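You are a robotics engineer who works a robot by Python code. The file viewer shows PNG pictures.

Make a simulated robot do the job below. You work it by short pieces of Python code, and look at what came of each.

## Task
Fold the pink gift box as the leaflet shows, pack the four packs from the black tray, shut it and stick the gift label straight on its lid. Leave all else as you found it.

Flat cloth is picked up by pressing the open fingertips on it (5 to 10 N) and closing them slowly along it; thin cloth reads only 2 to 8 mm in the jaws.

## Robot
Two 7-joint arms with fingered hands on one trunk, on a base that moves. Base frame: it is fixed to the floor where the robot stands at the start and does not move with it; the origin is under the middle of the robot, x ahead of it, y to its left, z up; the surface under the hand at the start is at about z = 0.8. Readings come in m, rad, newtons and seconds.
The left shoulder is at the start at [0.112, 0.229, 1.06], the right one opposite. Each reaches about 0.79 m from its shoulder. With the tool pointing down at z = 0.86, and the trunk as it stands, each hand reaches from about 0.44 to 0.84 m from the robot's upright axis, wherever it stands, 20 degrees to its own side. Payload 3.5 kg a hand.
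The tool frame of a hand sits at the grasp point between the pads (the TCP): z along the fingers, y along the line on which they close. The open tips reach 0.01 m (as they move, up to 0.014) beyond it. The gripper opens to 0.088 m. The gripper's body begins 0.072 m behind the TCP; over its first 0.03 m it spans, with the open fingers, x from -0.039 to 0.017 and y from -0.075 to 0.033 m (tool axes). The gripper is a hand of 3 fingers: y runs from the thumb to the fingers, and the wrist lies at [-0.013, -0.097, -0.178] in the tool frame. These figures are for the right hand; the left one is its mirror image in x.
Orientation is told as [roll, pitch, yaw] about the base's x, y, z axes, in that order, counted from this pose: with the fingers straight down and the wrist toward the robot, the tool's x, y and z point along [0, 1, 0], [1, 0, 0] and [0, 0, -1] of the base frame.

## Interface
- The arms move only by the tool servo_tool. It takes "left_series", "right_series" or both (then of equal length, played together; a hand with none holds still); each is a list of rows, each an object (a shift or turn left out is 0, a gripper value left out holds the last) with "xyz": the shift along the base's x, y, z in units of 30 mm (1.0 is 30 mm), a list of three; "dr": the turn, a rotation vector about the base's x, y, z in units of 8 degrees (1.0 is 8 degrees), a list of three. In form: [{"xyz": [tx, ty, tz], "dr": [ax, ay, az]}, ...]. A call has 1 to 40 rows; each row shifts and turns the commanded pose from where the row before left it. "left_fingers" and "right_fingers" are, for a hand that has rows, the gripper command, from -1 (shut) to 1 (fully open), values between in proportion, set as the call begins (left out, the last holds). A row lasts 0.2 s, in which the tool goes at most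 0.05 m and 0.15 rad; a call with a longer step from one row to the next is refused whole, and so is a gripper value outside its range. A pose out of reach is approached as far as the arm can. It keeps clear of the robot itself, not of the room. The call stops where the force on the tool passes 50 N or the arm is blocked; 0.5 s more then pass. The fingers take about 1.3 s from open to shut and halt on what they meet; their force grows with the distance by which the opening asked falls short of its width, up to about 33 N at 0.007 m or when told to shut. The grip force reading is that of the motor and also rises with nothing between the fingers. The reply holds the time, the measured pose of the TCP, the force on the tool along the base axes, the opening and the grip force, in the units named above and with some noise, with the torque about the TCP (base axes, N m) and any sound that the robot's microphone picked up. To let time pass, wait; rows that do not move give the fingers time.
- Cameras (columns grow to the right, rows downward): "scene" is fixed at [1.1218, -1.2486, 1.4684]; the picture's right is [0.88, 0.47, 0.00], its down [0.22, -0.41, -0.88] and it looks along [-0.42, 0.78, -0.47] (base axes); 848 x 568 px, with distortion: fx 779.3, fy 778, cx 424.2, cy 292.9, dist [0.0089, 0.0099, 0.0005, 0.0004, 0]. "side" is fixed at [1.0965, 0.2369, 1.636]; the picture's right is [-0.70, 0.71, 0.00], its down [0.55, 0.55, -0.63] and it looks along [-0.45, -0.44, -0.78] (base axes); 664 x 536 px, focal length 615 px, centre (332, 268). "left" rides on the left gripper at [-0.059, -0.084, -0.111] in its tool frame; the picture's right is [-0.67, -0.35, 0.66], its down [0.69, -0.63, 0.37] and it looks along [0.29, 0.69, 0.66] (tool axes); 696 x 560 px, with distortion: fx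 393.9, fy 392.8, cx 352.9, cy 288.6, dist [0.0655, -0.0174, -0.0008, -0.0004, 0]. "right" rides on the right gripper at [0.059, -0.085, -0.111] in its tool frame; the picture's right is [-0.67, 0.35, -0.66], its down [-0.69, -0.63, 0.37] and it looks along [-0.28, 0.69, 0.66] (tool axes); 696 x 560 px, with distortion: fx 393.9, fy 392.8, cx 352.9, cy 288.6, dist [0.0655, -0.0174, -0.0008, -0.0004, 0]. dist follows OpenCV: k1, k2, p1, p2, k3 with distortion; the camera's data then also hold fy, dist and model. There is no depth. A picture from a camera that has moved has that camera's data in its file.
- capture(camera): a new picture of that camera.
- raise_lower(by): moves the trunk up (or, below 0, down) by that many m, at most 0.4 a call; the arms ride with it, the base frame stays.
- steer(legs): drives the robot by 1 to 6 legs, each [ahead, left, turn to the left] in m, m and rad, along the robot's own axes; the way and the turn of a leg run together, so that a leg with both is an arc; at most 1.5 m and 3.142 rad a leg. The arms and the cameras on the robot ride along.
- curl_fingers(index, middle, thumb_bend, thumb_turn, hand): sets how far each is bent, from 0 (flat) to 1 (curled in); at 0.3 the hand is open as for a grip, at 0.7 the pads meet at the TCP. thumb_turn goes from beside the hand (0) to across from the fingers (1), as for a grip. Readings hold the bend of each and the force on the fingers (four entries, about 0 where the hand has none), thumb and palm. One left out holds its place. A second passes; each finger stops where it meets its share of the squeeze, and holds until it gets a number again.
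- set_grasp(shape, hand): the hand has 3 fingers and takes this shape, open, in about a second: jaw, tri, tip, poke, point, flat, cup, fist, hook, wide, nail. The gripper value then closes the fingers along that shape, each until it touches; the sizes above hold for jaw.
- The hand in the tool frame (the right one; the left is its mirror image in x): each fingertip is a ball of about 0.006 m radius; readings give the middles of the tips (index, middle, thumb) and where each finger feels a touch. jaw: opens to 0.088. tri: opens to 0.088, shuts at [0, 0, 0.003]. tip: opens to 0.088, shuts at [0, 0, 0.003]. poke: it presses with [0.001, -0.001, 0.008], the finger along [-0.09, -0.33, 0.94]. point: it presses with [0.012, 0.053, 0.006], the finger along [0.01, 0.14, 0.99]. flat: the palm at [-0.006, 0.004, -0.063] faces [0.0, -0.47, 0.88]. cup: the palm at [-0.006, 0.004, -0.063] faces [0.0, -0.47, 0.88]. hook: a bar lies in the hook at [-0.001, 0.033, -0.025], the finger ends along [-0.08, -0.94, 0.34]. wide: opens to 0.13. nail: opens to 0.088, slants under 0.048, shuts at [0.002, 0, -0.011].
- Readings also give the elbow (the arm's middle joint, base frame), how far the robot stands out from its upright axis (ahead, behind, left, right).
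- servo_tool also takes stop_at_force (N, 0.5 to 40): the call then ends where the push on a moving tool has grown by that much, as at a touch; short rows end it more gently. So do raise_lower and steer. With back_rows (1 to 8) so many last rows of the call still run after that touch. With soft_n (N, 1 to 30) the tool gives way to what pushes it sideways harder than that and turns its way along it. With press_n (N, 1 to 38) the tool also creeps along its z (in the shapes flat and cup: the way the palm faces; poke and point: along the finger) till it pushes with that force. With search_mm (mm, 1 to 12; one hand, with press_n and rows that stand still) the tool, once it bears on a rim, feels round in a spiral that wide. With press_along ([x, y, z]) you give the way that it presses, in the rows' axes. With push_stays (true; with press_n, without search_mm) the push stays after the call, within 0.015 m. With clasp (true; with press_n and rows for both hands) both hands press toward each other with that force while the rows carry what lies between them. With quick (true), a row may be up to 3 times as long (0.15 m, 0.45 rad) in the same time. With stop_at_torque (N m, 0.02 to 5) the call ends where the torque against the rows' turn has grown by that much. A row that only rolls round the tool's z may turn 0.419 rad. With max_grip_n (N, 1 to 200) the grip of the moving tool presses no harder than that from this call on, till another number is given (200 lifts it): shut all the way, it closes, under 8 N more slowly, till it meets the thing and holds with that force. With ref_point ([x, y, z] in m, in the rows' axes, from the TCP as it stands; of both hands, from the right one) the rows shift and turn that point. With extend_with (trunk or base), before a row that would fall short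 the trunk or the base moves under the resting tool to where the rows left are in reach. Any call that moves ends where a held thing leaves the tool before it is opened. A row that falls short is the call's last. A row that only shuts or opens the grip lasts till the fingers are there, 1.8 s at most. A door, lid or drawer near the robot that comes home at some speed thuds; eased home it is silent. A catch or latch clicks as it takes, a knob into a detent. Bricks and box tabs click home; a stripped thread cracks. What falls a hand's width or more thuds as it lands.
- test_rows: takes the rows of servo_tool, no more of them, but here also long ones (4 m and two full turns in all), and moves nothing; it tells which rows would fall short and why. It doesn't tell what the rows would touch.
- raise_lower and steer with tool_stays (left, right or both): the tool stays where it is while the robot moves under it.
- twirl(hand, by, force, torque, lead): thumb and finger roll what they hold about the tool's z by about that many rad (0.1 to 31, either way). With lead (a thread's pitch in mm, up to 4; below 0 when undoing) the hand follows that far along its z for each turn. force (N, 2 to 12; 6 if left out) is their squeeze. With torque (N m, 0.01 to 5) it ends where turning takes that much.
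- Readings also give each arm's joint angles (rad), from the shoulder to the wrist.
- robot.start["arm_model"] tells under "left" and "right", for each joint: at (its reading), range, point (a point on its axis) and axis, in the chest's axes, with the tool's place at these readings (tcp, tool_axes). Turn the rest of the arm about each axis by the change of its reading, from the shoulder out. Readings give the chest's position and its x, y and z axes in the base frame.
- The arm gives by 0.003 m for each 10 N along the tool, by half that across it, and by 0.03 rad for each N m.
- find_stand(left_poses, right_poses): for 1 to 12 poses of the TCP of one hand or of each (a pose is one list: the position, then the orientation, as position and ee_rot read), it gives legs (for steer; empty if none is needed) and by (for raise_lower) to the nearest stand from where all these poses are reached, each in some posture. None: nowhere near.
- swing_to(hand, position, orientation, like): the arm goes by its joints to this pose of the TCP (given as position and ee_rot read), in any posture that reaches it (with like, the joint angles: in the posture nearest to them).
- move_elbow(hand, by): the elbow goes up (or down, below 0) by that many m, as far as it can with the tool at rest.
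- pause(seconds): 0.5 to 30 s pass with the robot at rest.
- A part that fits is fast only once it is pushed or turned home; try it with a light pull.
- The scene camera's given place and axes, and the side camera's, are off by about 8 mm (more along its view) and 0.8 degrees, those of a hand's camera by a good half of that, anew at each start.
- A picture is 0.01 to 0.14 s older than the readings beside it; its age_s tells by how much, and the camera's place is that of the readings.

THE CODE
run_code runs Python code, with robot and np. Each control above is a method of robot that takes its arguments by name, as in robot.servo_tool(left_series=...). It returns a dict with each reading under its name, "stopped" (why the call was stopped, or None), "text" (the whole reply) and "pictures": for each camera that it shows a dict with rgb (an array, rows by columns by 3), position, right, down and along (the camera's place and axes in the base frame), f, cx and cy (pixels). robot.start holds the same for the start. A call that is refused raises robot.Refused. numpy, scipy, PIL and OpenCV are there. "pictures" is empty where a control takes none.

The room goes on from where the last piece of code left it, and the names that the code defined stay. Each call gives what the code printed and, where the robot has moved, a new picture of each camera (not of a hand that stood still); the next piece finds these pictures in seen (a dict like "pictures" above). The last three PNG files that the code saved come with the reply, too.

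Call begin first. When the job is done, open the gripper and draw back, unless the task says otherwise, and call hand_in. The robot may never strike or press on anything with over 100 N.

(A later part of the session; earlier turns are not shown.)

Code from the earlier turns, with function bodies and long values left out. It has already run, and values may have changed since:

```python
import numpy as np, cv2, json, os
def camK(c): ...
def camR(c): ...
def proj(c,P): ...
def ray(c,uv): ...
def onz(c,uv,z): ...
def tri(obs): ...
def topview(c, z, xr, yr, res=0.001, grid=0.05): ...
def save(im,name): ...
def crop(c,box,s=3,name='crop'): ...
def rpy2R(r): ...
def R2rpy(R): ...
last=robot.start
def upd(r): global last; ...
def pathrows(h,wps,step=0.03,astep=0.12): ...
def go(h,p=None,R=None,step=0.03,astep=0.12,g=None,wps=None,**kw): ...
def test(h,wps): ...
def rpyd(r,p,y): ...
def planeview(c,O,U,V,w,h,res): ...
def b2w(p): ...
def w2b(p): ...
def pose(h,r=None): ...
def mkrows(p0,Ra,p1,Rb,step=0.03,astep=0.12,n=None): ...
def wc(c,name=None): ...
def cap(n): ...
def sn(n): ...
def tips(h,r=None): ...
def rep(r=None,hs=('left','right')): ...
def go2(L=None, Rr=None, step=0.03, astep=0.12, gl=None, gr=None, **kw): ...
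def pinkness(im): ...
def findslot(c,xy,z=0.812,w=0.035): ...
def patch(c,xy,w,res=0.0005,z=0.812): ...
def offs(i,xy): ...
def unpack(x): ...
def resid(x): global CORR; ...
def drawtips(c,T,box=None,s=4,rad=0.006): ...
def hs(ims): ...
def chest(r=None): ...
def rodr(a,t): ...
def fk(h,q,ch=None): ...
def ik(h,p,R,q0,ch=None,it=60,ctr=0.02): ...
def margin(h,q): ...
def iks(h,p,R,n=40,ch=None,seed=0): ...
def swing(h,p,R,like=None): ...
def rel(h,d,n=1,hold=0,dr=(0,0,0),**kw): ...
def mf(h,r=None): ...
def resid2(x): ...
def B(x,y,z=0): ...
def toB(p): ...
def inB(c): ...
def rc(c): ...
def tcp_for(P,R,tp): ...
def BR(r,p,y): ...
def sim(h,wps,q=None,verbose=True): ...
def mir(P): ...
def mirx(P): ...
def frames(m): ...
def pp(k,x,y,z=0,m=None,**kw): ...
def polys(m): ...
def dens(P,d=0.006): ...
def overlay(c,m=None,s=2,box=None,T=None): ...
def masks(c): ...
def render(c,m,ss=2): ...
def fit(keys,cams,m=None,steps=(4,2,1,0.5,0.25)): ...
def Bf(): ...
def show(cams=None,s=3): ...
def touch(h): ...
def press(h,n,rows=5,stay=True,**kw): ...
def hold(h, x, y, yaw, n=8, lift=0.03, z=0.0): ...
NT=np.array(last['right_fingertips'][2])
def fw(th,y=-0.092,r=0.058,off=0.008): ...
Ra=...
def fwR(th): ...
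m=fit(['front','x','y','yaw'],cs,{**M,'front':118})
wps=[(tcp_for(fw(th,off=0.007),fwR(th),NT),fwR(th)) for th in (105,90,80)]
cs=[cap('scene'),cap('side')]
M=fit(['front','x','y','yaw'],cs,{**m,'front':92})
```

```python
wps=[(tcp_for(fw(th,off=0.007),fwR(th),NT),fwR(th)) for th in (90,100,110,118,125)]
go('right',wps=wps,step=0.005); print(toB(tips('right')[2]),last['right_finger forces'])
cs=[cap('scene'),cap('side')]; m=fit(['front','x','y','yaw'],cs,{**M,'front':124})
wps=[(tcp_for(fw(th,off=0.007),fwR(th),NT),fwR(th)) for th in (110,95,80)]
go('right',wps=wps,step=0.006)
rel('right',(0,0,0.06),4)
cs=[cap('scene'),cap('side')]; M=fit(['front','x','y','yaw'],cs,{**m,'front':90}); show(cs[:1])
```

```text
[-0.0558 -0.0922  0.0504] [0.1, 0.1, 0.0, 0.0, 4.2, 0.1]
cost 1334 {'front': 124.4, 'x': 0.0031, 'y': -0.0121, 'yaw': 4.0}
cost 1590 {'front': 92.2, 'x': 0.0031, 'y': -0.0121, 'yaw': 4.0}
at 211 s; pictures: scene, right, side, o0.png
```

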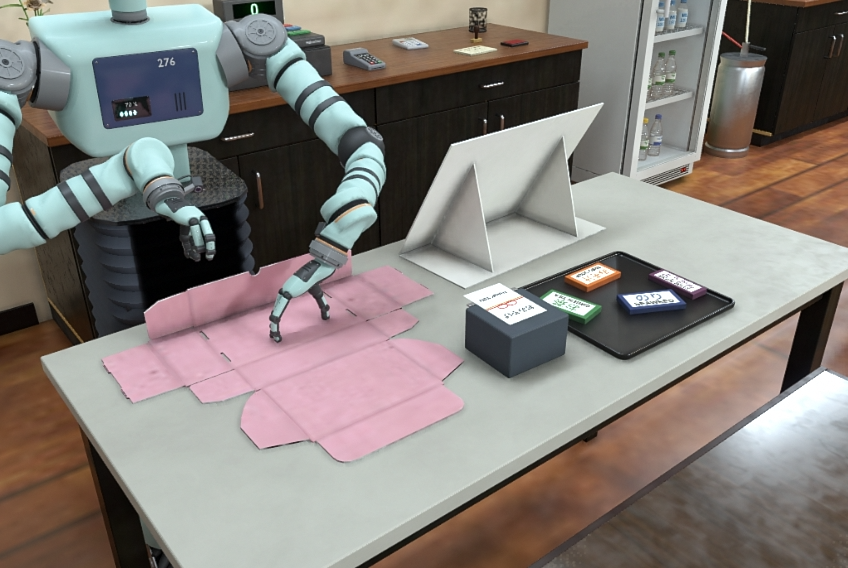

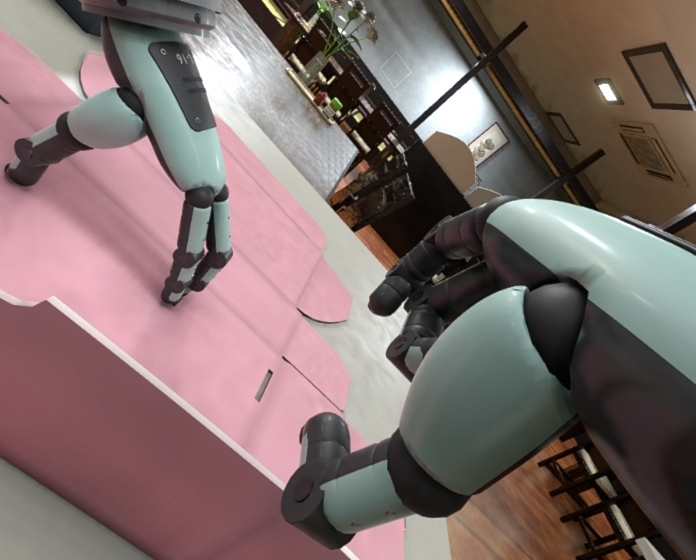

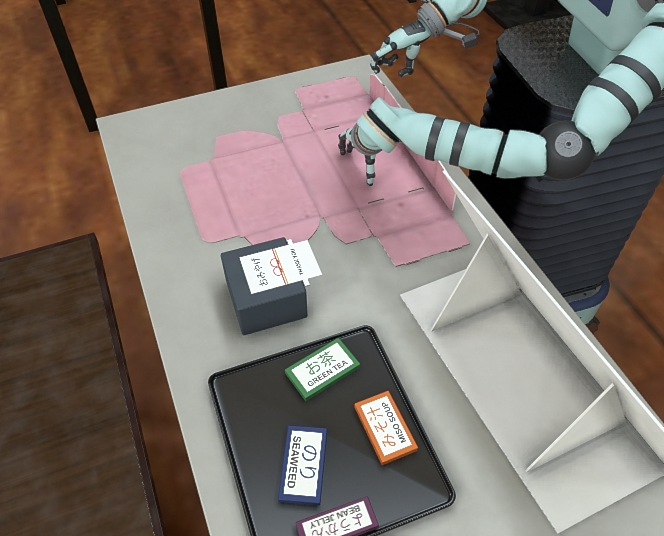

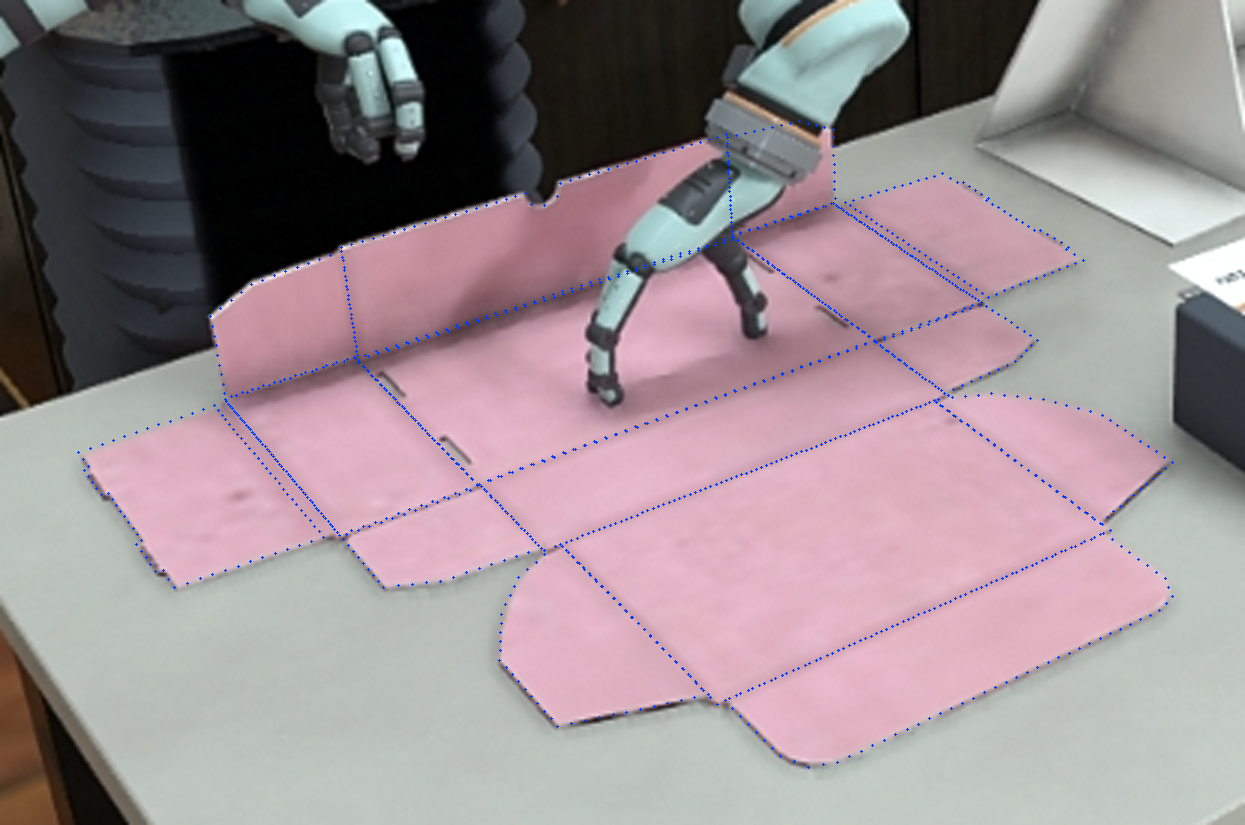

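```python
rel('left',(0,0,0.02),2); go('left',wps=[((0.03,0.05,0.93),None),((-0.05,0.12,0.98),rpyd(0,0,-50))])
upd(robot.set_grasp(shape='jaw',hand='right'))
Rg=BR(0,0,0)
go('right',wps=[(B(-0.079,-0.035,0.11),Rg)],g=0.0); go('right',B(-0.079,-0.035,0.052),Rg); print(toB(tips('right')))
def grip(h,g,rows=7,**kw): return upd(robot.servo_tool(**{h+'_series':[{'xyz':[0,0,0]}]*rows,h+'_fingers':g},**kw))
grip('right',-1,max_grip_n=15); rep(hs=['right']); print(toB(tips('right')))
rel('right',(-0.035,-0.095,0),25); rep(hs=['right'])
cs=[cap('scene'),cap('side')]; M=fit(['x','y','yaw','front'],cs,{**M,'x':M['x']-0.035,'y':M['y']-0.095}); show(cs[:1])
```

```text
[[-0.0509 -0.0297  0.0488]
 [-0.0509 -0.0438  0.0497]
 [-0.1085 -0.0354  0.0498]]
t 224.0 stopped None
right [-0.0729 -0.0522  0.8567] [0.  0.1 3.9] F [ 0.3 -0.8 -0.3] w 0.0 g 15.0 ff [12.1, 3.4, 0.1, 0.1, 15.7, 0.1] elb [-0.24 -0.33  0.94]
  > left_mean force: [0.04, -0.08, 0.13]
  > right_mean force: [-0.09, -0.08, 0.09]
  > right_touch: [[0.0046, -0.0004, 0.0033], [-0.0105, -0.0012, 0.0023], [-0.0001, -0.0041, 0.0034]]
  > right joints allow a turn about the tool's z of: [0.698, -3.84]
[[-0.0766 -0.0292  0.0492]
 [-0.0763 -0.0447  0.0507]
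 [-0.0873 -0.0344  0.0495]]
t 229.6 stopped None
right [-0.1075 -0.1487  0.8557] [0.  0.1 4. ] F [0.1 0.4 0.6] w 0.0 g 15.2 ff [11.0, 5.4, 0.0, 0.1, 16.4, 0.1] elb [-0.29 -0.43  0.94]
  > right_touch: [[0.0042, -0.0033, 0.0023], [-0.0105, -0.0007, 0.0029], [-0.0004, -0.0051, 0.0014]]
  > right joints allow a turn about the tool's z of: [0.873, -5.585]
cost 836 {'x': -0.0371, 'y': -0.0968, 'yaw': 13.5, 'front': 83.6}
at 230 s; pictures: scene, right, left, side, o0.png
```

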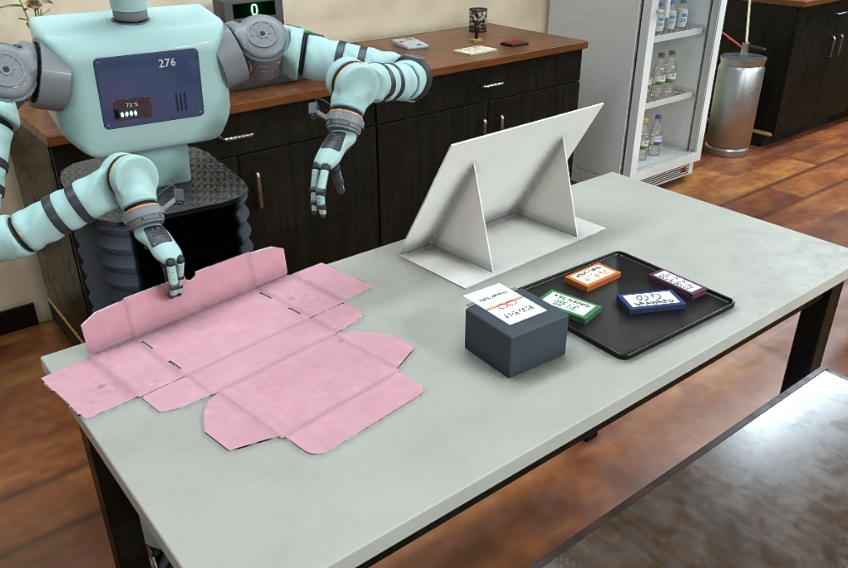

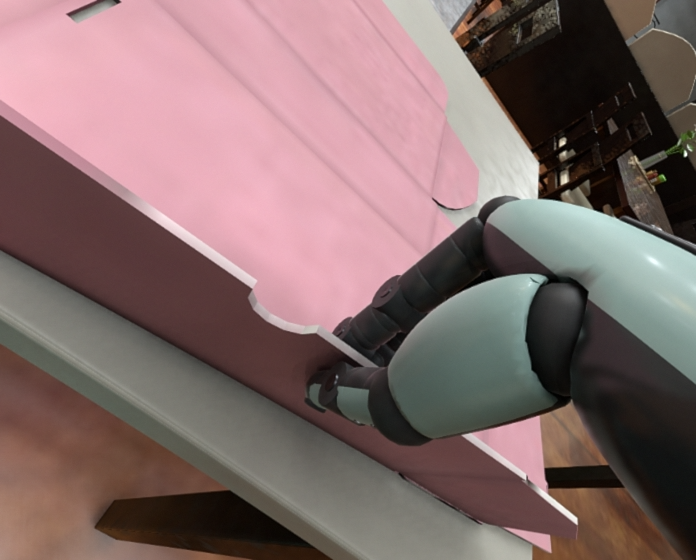

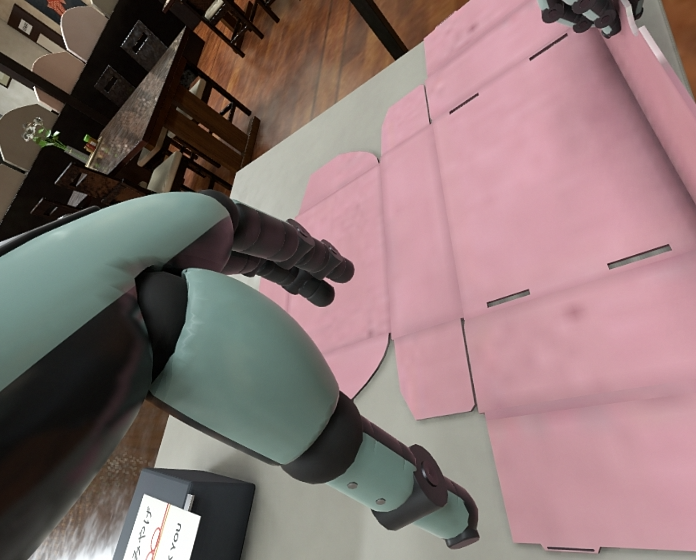

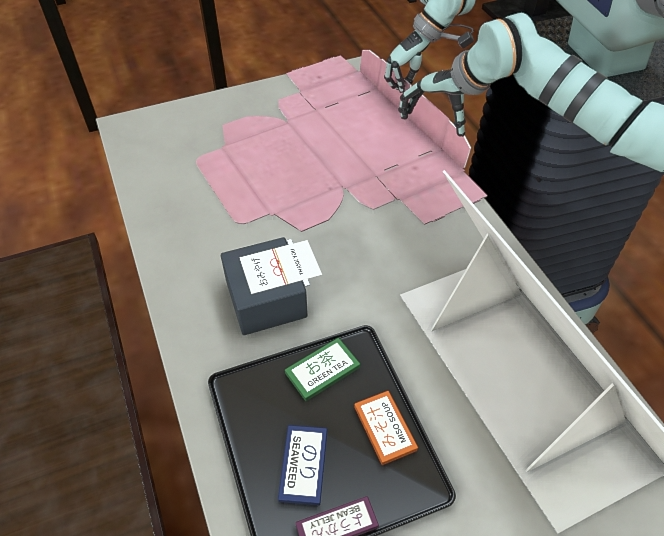

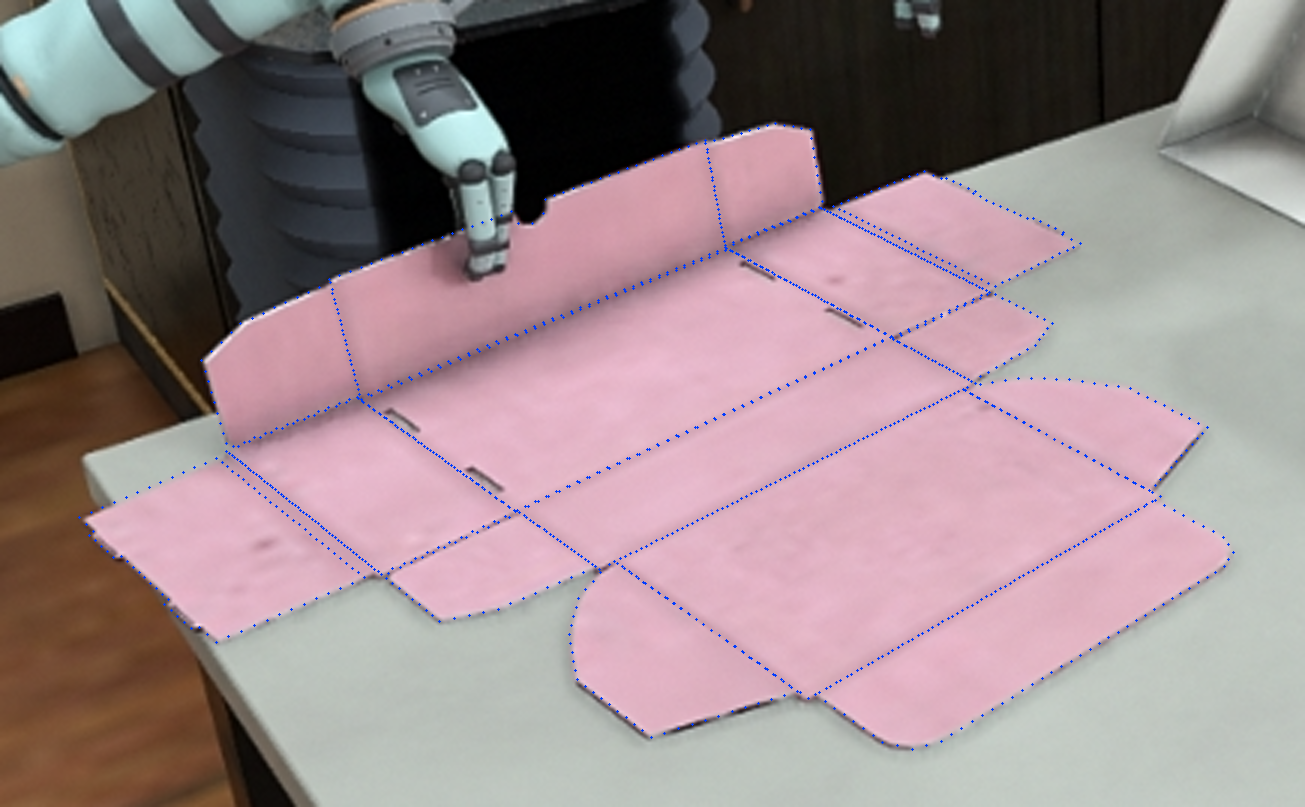

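```python
rel('right',(0.005,0,0),16,dr=(0,0,-20)); rep(hs=['right'])
cs=[cap('scene'),cap('side')]; M=fit(['x','y','yaw','front'],cs,{**M,'y':M['y']-0.015,'yaw':2})
rel('right',(0,0,0),5,dr=(0,0,6))
grip('right',0.0); rel('right',(0,0,0.06),4)
cs=[cap('scene'),cap('side')]; M=fit(['x','y','yaw','front'],cs); show(cs[:1])
```

```text
t 235.8 stopped None
right [-0.1018 -0.1489  0.8559] [ -0.1   0.1 -15.9] F [-0.1  0.5  1.8] w 0.0 g 14.5 ff [9.3, 11.1, 0.1, 0.0, 20.0, 0.1] elb [-0.31 -0.37  0.91]
  > right_touch: [[0.0037, -0.0027, 0.0027], [-0.0082, 0.0022, 0.003], [0.0012, -0.005, 0.0017]]
  > right joints allow a turn about the tool's z of: [0.524, -5.934]
cost 831 {'x': -0.0301, 'y': -0.1036, 'yaw': 7.6, 'front': 88.5}
cost 526 {'x': -0.0161, 'y': -0.1396, 'yaw': -20.0, 'front': 85.5}
at 244 s; pictures: scene, right, side, o0.png
```

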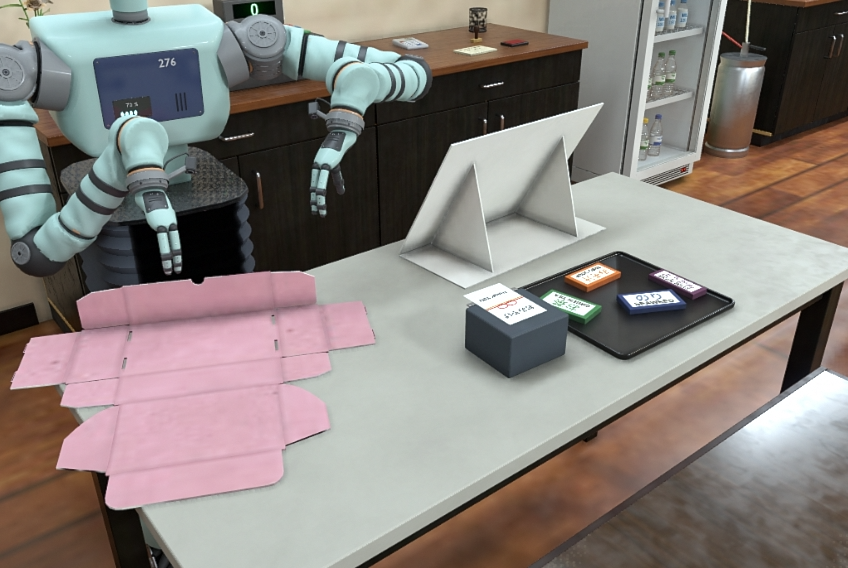

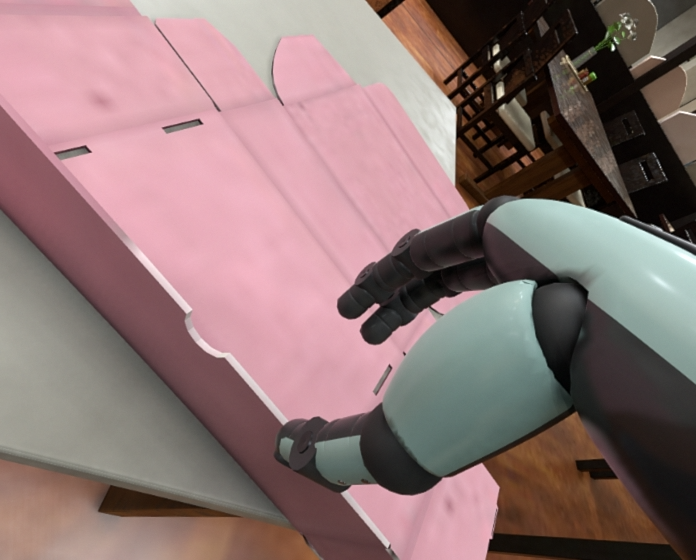

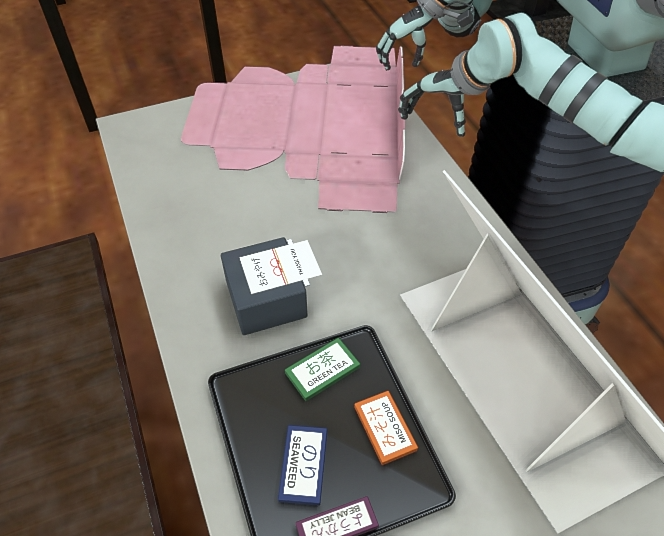

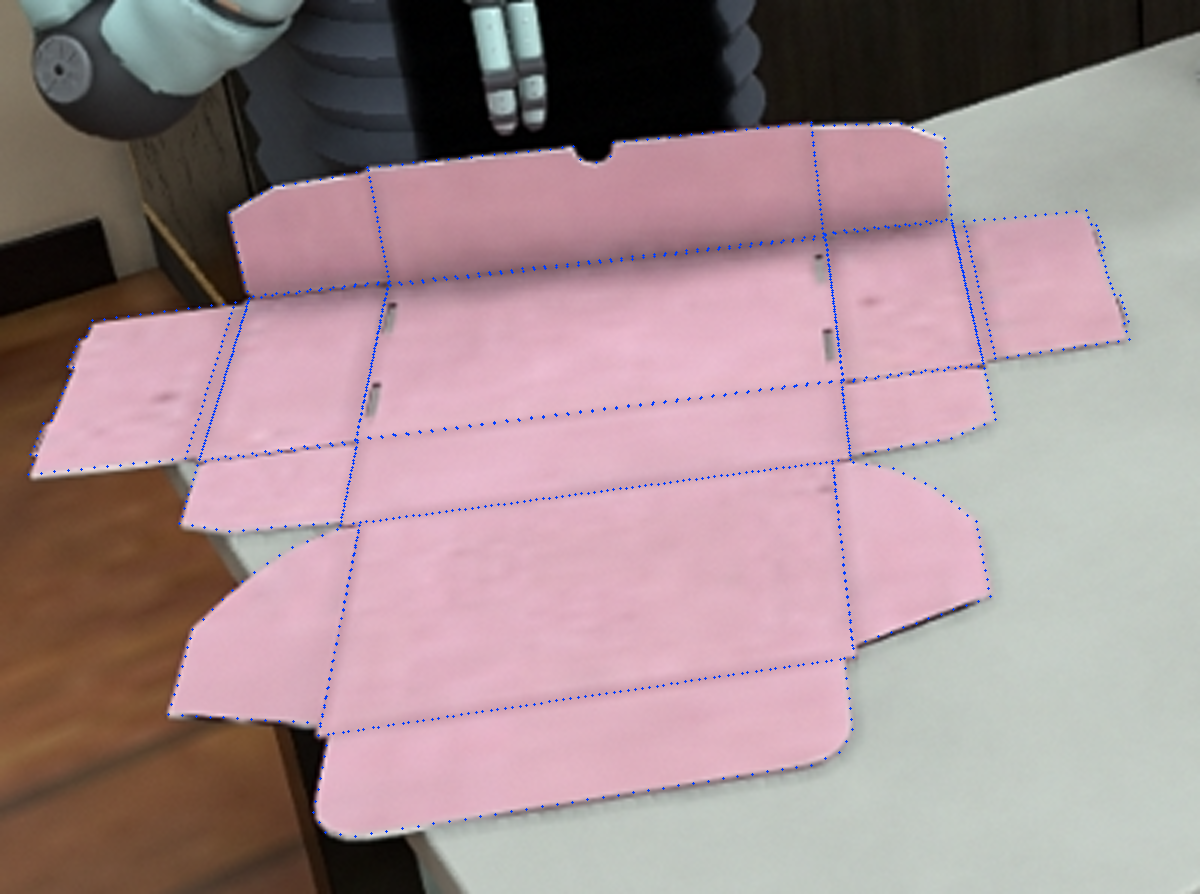

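```python
go2([((-0.08,0.10,1.0),None)],[((-0.10,-0.28,1.02),rpyd(0,0,30))])
upd(robot.steer(legs=[[0.04,-0.15,0]])); print(b2w([*last['robot x, y, heading'][:2],0]),last['robot x, y, heading'][2])
upd(robot.raise_lower(by=-0.04)); 
upd(robot.set_grasp(shape='flat',hand='right')); upd(robot.pause(seconds=1.5)); print(last['right_fingertips'],last['right_bend']); rep(); print(chest(),last['left_joint angles'],last['right_joint angles'])
```

```text
[-0.4618 -0.2078  0.    ] -0.5
[[0.0099, 0.0809, -0.0211], [-0.0087, 0.0885, -0.0156], [0.0335, 0.0467, -0.0406]] [0.0, 0.0, 0.7, 0.0]
t 253.8 stopped None
left [-0.0398 -0.0501  0.9597] [  0.1   0.4 -49.9] F [ 0.4 -0.6 -0.5] w 0.0807 g 0.0 ff [0.0, 0.0, 0.0, 0.0, 0.1, 0.0] elb [-0.23  0.29  1.12]
right [-0.061  -0.4336  0.9786] [ 0.1 -0.4 29.8] F [0.2 0.9 0.1] w 0.0804 g 0.0 ff [0.1, 0.0, 0.1, 0.0, 0.0, 0.1] elb [-0.29 -0.74  1.13]
  > left_mean force: [0.04, -0.25, 0.15]
  > right_mean force: [-0.25, -0.01, -0.07]
(array([-0.4376, -0.2103,  1.127 ]), array([[ 0.986 ,  0.    ,  0.1668],
       [-0.    ,  1.    , -0.0001],
       [-0.1668,  0.0002,  0.986 ]])) [1.091, 1.368, -0.813, 2.32, 1.693, -1.197, 0.705] [0.721, 1.531, -0.379, 2.461, 1.665, -1.33, 1.047]
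at 254 s; pictures: scene, right, left, side
```

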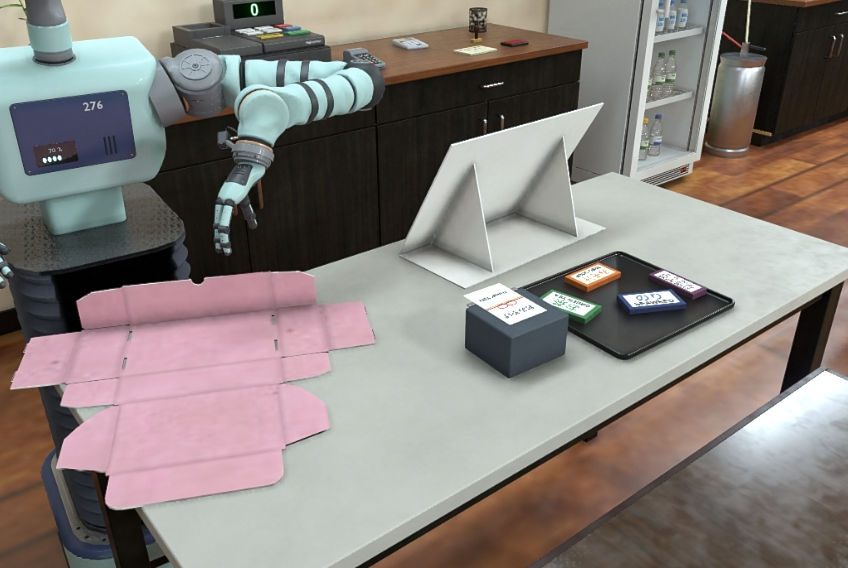

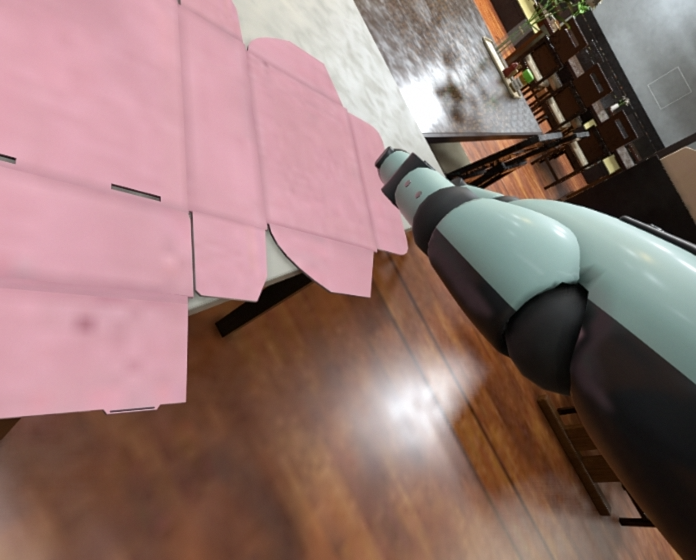

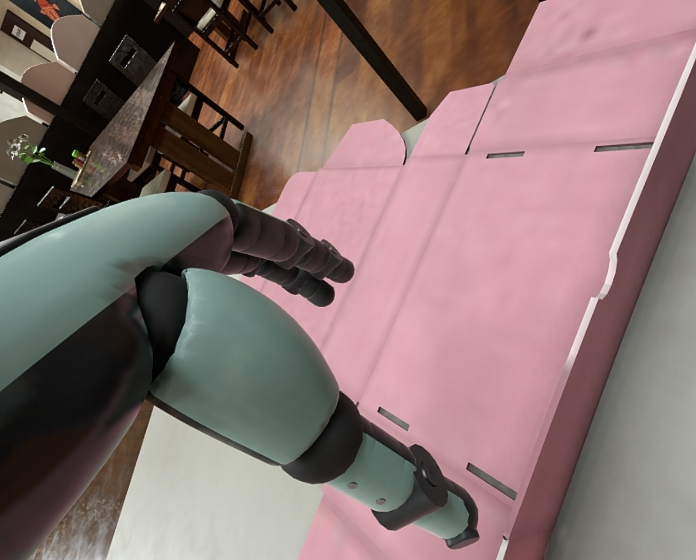

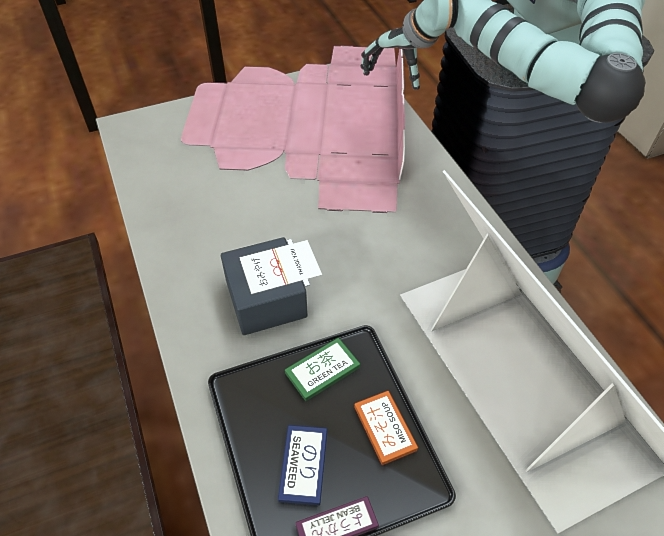

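```python
cs=[sn('scene'),sn('side'),sn('left'),sn('right')]; M=fit(['x','y','yaw','front'],cs)
hold('left',-0.015,-0.005,-85,n=16,lift=0.0); rep(hs=['left'])
FT=np.array([0.0,0.085,-0.018])
def Rf(yaw=80,pit=-25): return BR(0,pit,yaw)
w0=[(tcp_for(B(0.24,-0.24,0.12),Rf(60,-15),FT),Rf(60,-15)),(tcp_for(B(0.262,-0.215,0.03),Rf(),FT),Rf()),(tcp_for(B(0.262,-0.21,-0.018),Rf(),FT),Rf()),(tcp_for(B(0.265,-0.153,-0.018),Rf(),FT),Rf())]
w1=[(tcp_for(pp('lid',0.26,-0.10,-0.014,back=th,lid=10),Rf(85),FT),Rf(85)) for th in (10,30,50,70,90,110,125)]
sim('right',w0+w1); test('right',w0+w1)
```

```text
cost 1385 {'x': -0.0164, 'y': -0.1393, 'yaw': -20.1, 'front': 86.2}
t 262.1 stopped None
left [-0.0305 -0.1397  0.8092] [   0.5   -2.3 -104.8] F [ 1.7  3.3 17.7] w 0.0796 g 0.0 ff [0.0, 13.1, 0.0, 0.1, 3.9, 0.1] elb [-0.17  0.19  0.99]
  > left_mean force: [1.53, 1.5, 13.95]
  > left_still pressing with: 16
  > left_touch: [-, [0.0069, 0.0532, 0.0098], [-0.0008, -0.0528, 0.0061]]
  > right_mean force: [0.27, -0.05, 0.05]
  > left joints allow a turn about the tool's z of: [3.665, -2.618]
[ 0.49  1.2  -0.34  1.85  1.66 -0.88 -0.02] e0.000 elb [-0.29 -0.72  1.02] wr [-0.03 -0.6   1.03]
[ 0.64  0.78 -0.3   1.12  2.22 -1.2  -1.01] e0.000 elb [-0.23 -0.63  0.94] wr [ 0.05 -0.64  0.9 ]
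[ 0.66  0.68 -0.29  0.94  2.22 -1.21 -1.17] e0.000 elb [-0.22 -0.61  0.93] wr [ 0.05 -0.63  0.85]
[ 0.73  0.6  -0.35  0.91  2.14 -1.12 -1.14] e0.000 elb [-0.2  -0.58  0.93] wr [ 0.07 -0.58  0.85]
[ 0.84  0.6  -0.42  0.99  2.11 -1.15 -0.99] e0.000 elb [-0.18 -0.57  0.95] wr [ 0.1  -0.54  0.91]
[ 0.8   0.73 -0.45  1.3   2.06 -1.1  -0.74] e0.000 elb [-0.19 -0.61  0.96] wr [ 0.08 -0.53  0.97]
[ 0.76  0.86 -0.46  1.6   1.98 -1.03 -0.5 ] e0.000 elb [-0.21 -0.64  0.97] wr [ 0.04 -0.52  1.01]
[ 0.7   0.97 -0.47  1.88  1.86 -0.95 -0.27] e0.000 elb [-0.23 -0.67  0.99] wr [-0.01 -0.5   1.04]
[ 0.62  1.03 -0.47  2.14  1.67 -0.89 -0.05] e0.000 elb [-0.25 -0.68  0.99] wr [-0.07 -0.48  1.05]
[ 0.51  1.02 -0.49  2.34  1.43 -0.88  0.15] e0.000 elb [-0.28 -0.69  0.97] wr [-0.12 -0.45  1.04]
[ 0.39  0.96 -0.52  2.44  1.24 -0.9   0.23] e0.000 elb [-0.3  -0.68  0.95] wr [-0.16 -0.44  1.02]
every row is in reach
right fingertips at the last pose, as now bent (base frame): [[0.182, -0.514, 0.949], [0.201, -0.524, 0.947], [0.137, -0.518, 0.951]]
at 262 s; pictures: scene, left, side
```

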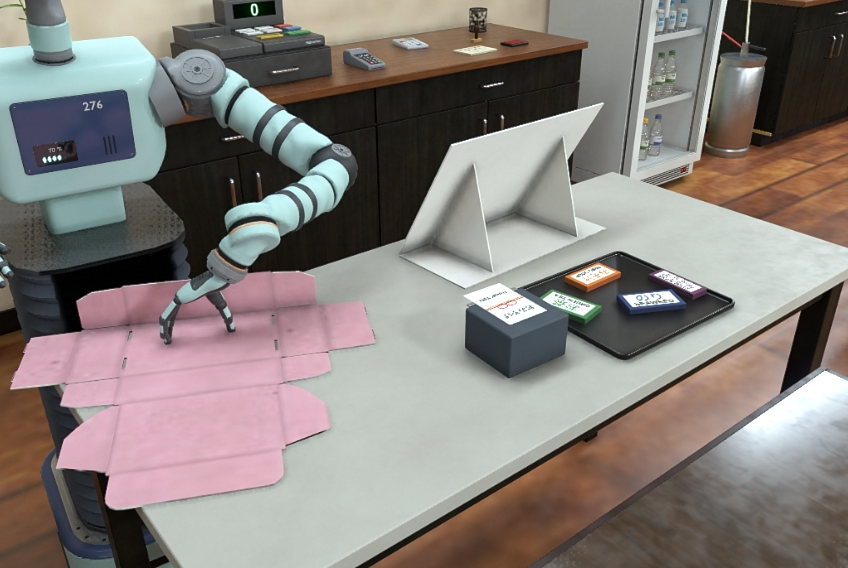

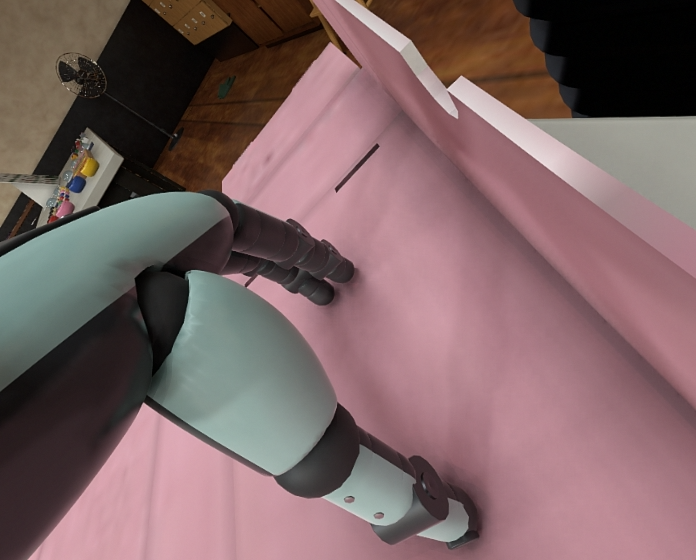

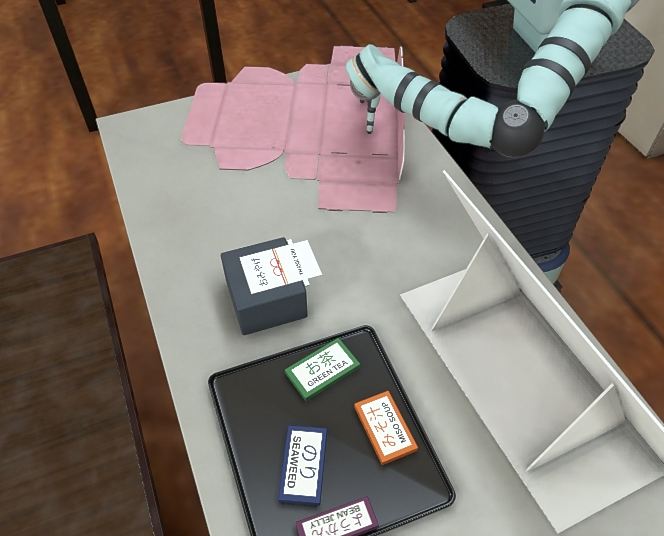

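```python
go('right',wps=w0[:3]); go('right',wps=w0[2:3]); print(toB(tips('right')))
go('right',wps=w0[3:],step=0.008); print(toB(tips('right')),last['right_finger forces'])
go('right',tcp_for(B(0.263,-0.148,0.016),Rf(),FT),Rf(),step=0.005); print(toB(tips('right')),last['right_finger forces']); rep()
```

```text
[[ 0.2503 -0.2132 -0.0148]
 [ 0.2703 -0.2074 -0.0166]
 [ 0.2202 -0.2476 -0.0116]]
[[ 0.2535 -0.1528 -0.0176]
 [ 0.2734 -0.1467 -0.0195]
 [ 0.2238 -0.1875 -0.0142]] [0.1, 0.6, 0.1, 0.0, 0.1, 0.1]
[[ 0.2517 -0.1547  0.0152]
 [ 0.2718 -0.148   0.0153]
 [ 0.2217 -0.1883  0.0201]] [1.3, 0.1, 0.1, 0.0, 0.0, 0.0]
t 272.7 stopped None
left [-0.0303 -0.1388  0.8106] [   0.5   -1.7 -104.8] F [-0.5  2.  16.3] w 0.0773 g 0.1 ff [0.0, 9.8, 0.0, 0.0, 6.3, 0.1] elb [-0.17  0.19  0.99]
right [ 0.1436 -0.4311  0.7678] [ -0.3 -24.9  60. ] F [-0.1 -0.9 -1. ] w 0.0804 g 0.1 ff [1.3, 0.1, 0.1, 0.0, 0.0, 0.0] elb [-0.21 -0.6   0.93]
  > left_still pressing with: 16
  > left_touch: [-, [0.0069, 0.0525, 0.0084], [-0.0034, -0.0542, 0.0064]]
  > right_touch: [[0.0105, 0.0657, -0.045], -, -]
  > right joints allow a turn about the tool's z of: [0.524, -0.698]
at 273 s; pictures: scene, right, side
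```

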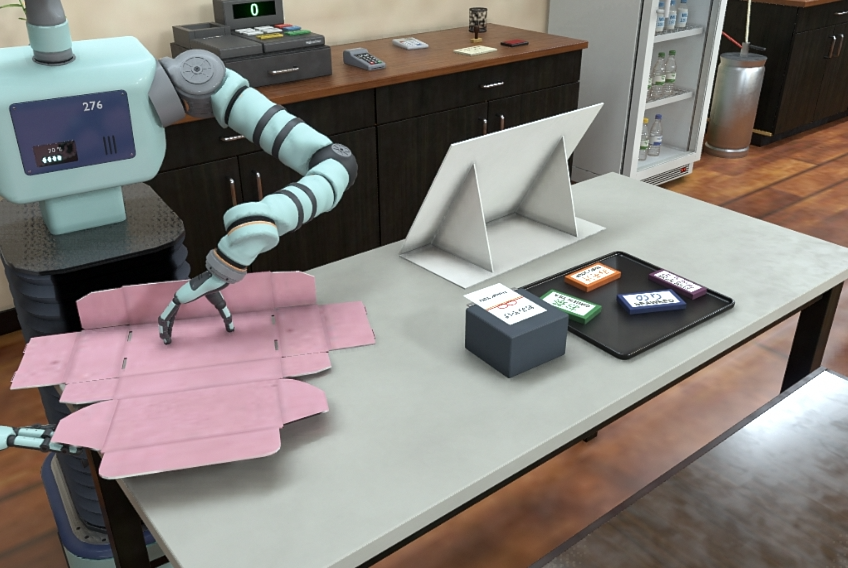

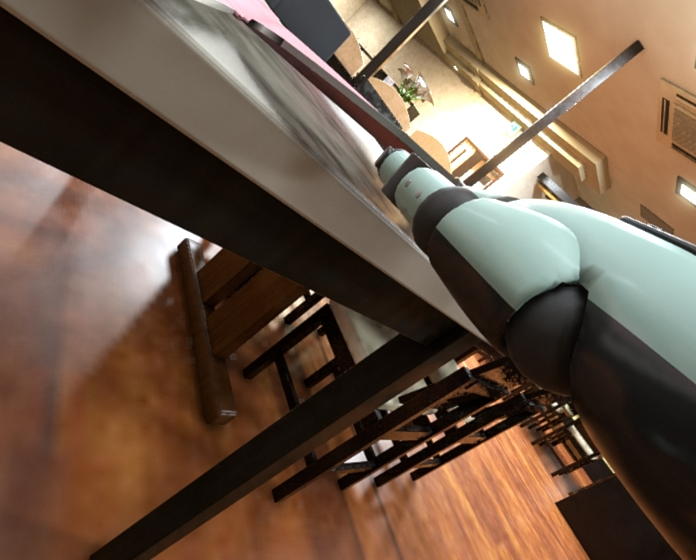

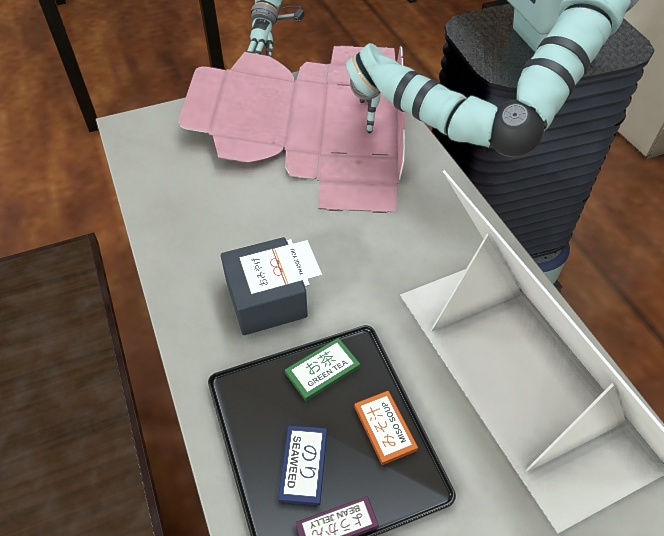

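```python
def Rlid(th,k=0.6,pit=-31,yaw=88): return Bf()[1]@rodr((0,-1,0),np.radians(k*th))@rpyd(0,pit,yaw)
def lw(th,lid=10,y=-0.085,x=0.26): return (tcp_for(pp('lid',x,y,-0.013,back=th,lid=lid),Rlid(th),FT),Rlid(th))
w1=[(tcp_for(B(0.258,-0.125,0.04),Rf(84,-28),FT),Rf(84,-28))]+[lw(th,8) for th in (16,25,34,43,52,61,70)]
sim('right',w1+[lw(90),lw(110),lw(125)])
go('right',wps=w1,step=0.008); rep(); print(toB(tips('right')))
cs=[cap('scene'),cap('side')]; m=fit(['back','lid','x','y','yaw','dR','tuck'],cs,{**M,'back':70,'lid':10})
for i,c in enumerate(cs): save(overlay(c,m,2.5),'o%d'%i)
```

```text
[ 0.78  0.62 -0.34  1.02  2.15 -1.18 -1.02] e0.000 elb [-0.19 -0.58  0.94] wr [ 0.09 -0.56  0.9 ]
[ 0.84  0.52 -0.31  0.94  2.13 -1.16 -1.24] e0.000 elb [-0.18 -0.56  0.94] wr [ 0.11 -0.53  0.9 ]
[ 0.79  0.57 -0.32  1.13  2.06 -1.09 -1.2 ] e0.000 elb [-0.19 -0.57  0.93] wr [ 0.09 -0.52  0.92]
[ 0.74  0.61 -0.32  1.3   1.98 -1.02 -1.16] e0.000 elb [-0.2  -0.59  0.93] wr [ 0.08 -0.52  0.95]
[ 0.7   0.65 -0.32  1.46  1.88 -0.95 -1.12] e0.000 elb [-0.21 -0.6   0.93] wr [ 0.06 -0.51  0.97]
[ 0.65  0.69 -0.31  1.62  1.78 -0.9  -1.08] e0.000 elb [-0.23 -0.61  0.93] wr [ 0.03 -0.5   0.99]
[ 0.6   0.71 -0.3   1.76  1.66 -0.85 -1.04] e0.000 elb [-0.24 -0.62  0.92] wr [ 0.01 -0.49  1.  ]
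[ 0.55  0.72 -0.29  1.89  1.53 -0.81 -0.99] e0.000 elb [-0.25 -0.63  0.92] wr [-0.02 -0.48  1.01]
[ 0.41  0.68 -0.28  2.17  1.23 -0.8  -0.93] e0.000 elb [-0.29 -0.62  0.9 ] wr [-0.09 -0.46  1.01]
[ 0.23  0.59 -0.32  2.35  0.97 -0.75 -1.06] e0.000 elb [-0.35 -0.61  0.87] wr [-0.15 -0.43  0.99]
[ 0.09  0.55 -0.41  2.41  0.8  -0.61 -1.27] e0.000 elb [-0.39 -0.6   0.86] wr [-0.19 -0.42  0.96]
t 282.2 stopped None
left [-0.0302 -0.1386  0.8108] [   0.5   -1.5 -104.9] F [-0.7  2.  15. ] w 0.0766 g 0.1 ff [0.0, 9.5, 0.0, 0.1, 6.5, 0.0] elb [-0.17  0.19  0.99]
right [ 0.0986 -0.3394  0.9272] [-46.6 -23.7  90.2] F [ 2.  -0.3 -1.5] w 0.0001 g 0.0 ff [0.0, 0.0, 0.0, 0.0, 1.8, 0.0] elb [-0.25 -0.63  0.92]
  > left_still pressing with: 16
  > left_touch: [-, [0.007, 0.052, 0.0097], [-0.0031, -0.0544, 0.006]]
  > right_touch: [-, -, [0.0399, 0.0532, -0.0394]]
  > right joints allow a turn about the tool's z of: [1.047, -5.236]
[[ 0.1323 -0.0885  0.1617]
 [ 0.1485 -0.0812  0.1723]
 [ 0.1143 -0.1272  0.1459]]
cost 707 {'back': 76.0, 'lid': 8.9, 'x': -0.0156, 'y': -0.1403, 'yaw': -19.9, 'dR': 5.2, 'tuck': -1.5}
at 283 s; pictures: scene, right, side, o0.png, o1.png
```

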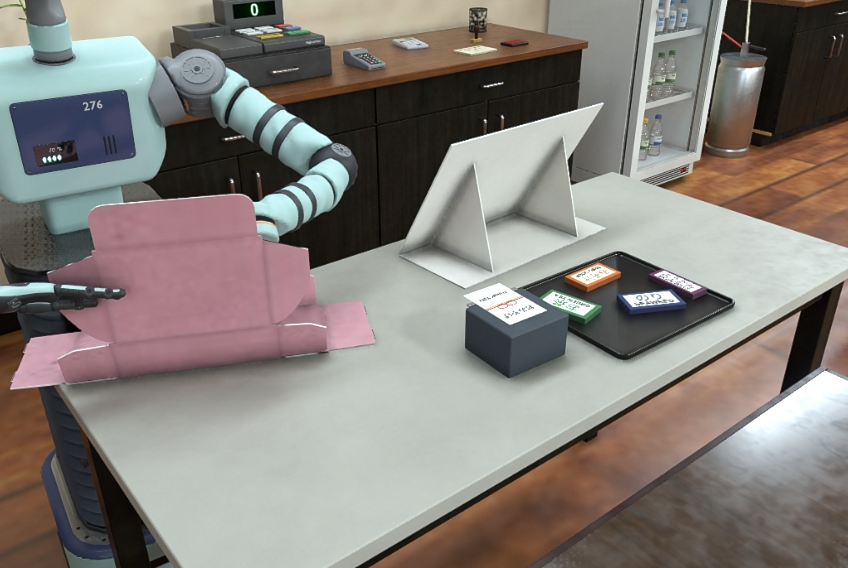

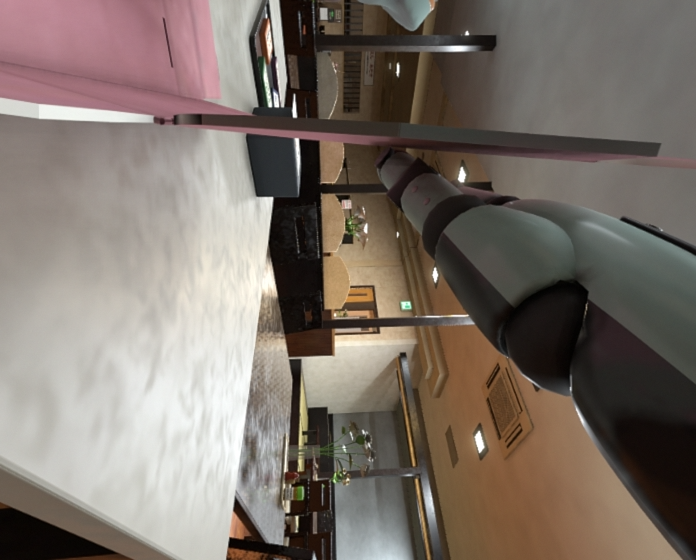

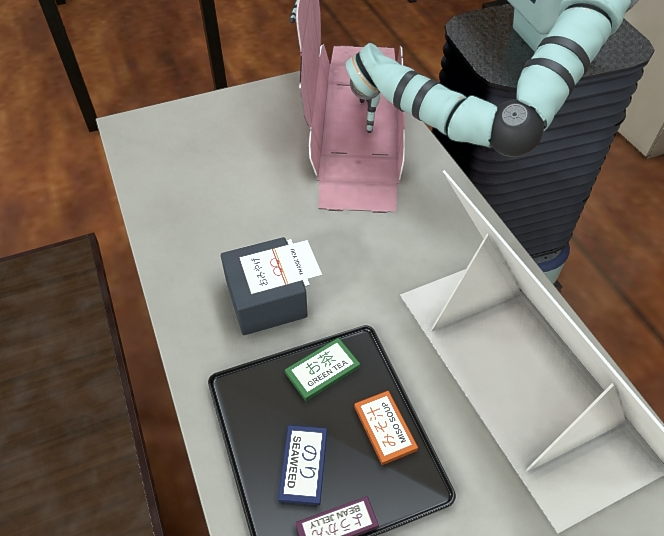

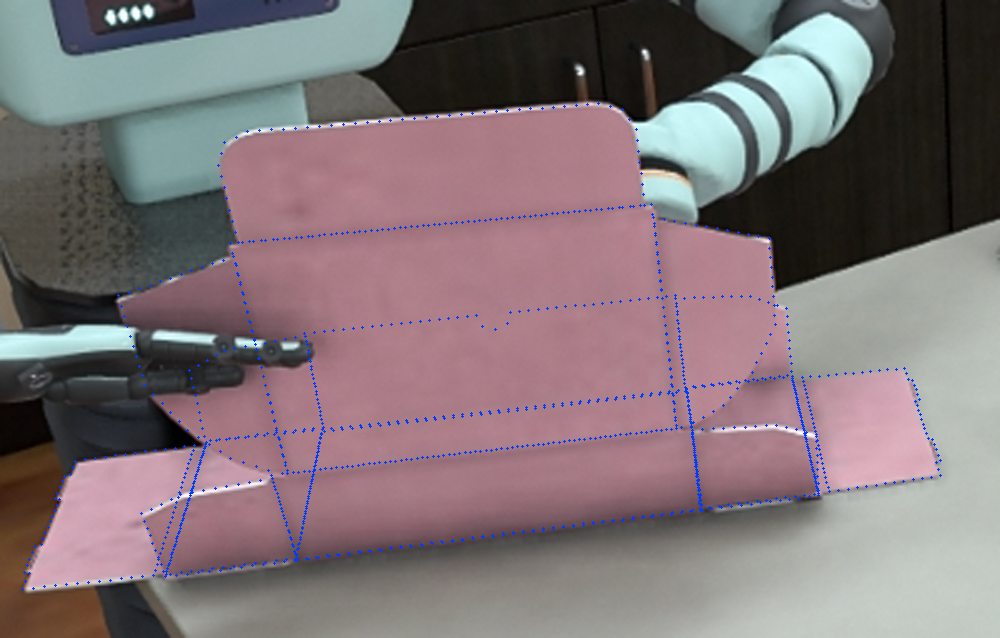

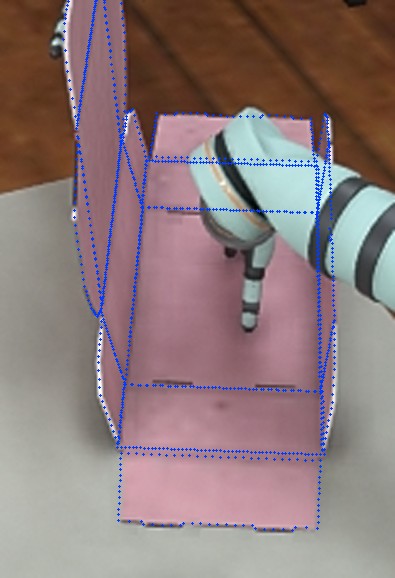

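```python
M.update(x=m['x'],y=m['y'],yaw=m['yaw'])
go('right',wps=[lw(60,5),lw(50,2),lw(40,0)],step=0.008); print(last['right_finger forces'])
cs=[cap('scene'),cap('side')]; M=fit(['back','lid','x','y','yaw','dR'],cs,{**M,'back':50,'lid':0})
hold('left',-0.012,0.20,-85,n=20,lift=0.02); rep(hs=['left']); print(toB(tips('left')))
show()
```

```text
[0.0, 0.1, 0.1, 0.1, 0.1, 0.0]
cost 984 {'back': 41.8, 'lid': 4.5, 'x': -0.0164, 'y': -0.1403, 'yaw': -20.0, 'dR': 6.4}
t 295.2 stopped None
left [0.0413 0.0504 0.8107] [   0.6   -2.5 -105.2] F [-0.2  5.6 23.3] w 0.085 g 0.1 ff [0.1, 15.9, 0.1, 0.0, 6.5, 0.1] elb [-0.19  0.24  1.02]
  > left_mean force: [0.94, 2.65, 16.74]
  > left_still pressing with: 20
  > left_touch: [-, [0.0072, 0.0526, 0.0102], [-0.0005, -0.0518, 0.0051]]
  > right_mean force: [-0.1, 0.1, 0.16]
  > left joints allow a turn about the tool's z of: [3.142, -2.967]
[[-0.0114  0.1497  0.0066]
 [ 0.0018  0.1506  0.0048]
 [-0.0153  0.2496  0.004 ]]
at 295 s; pictures: scene, right, left, side, o0.png, o1.png
```

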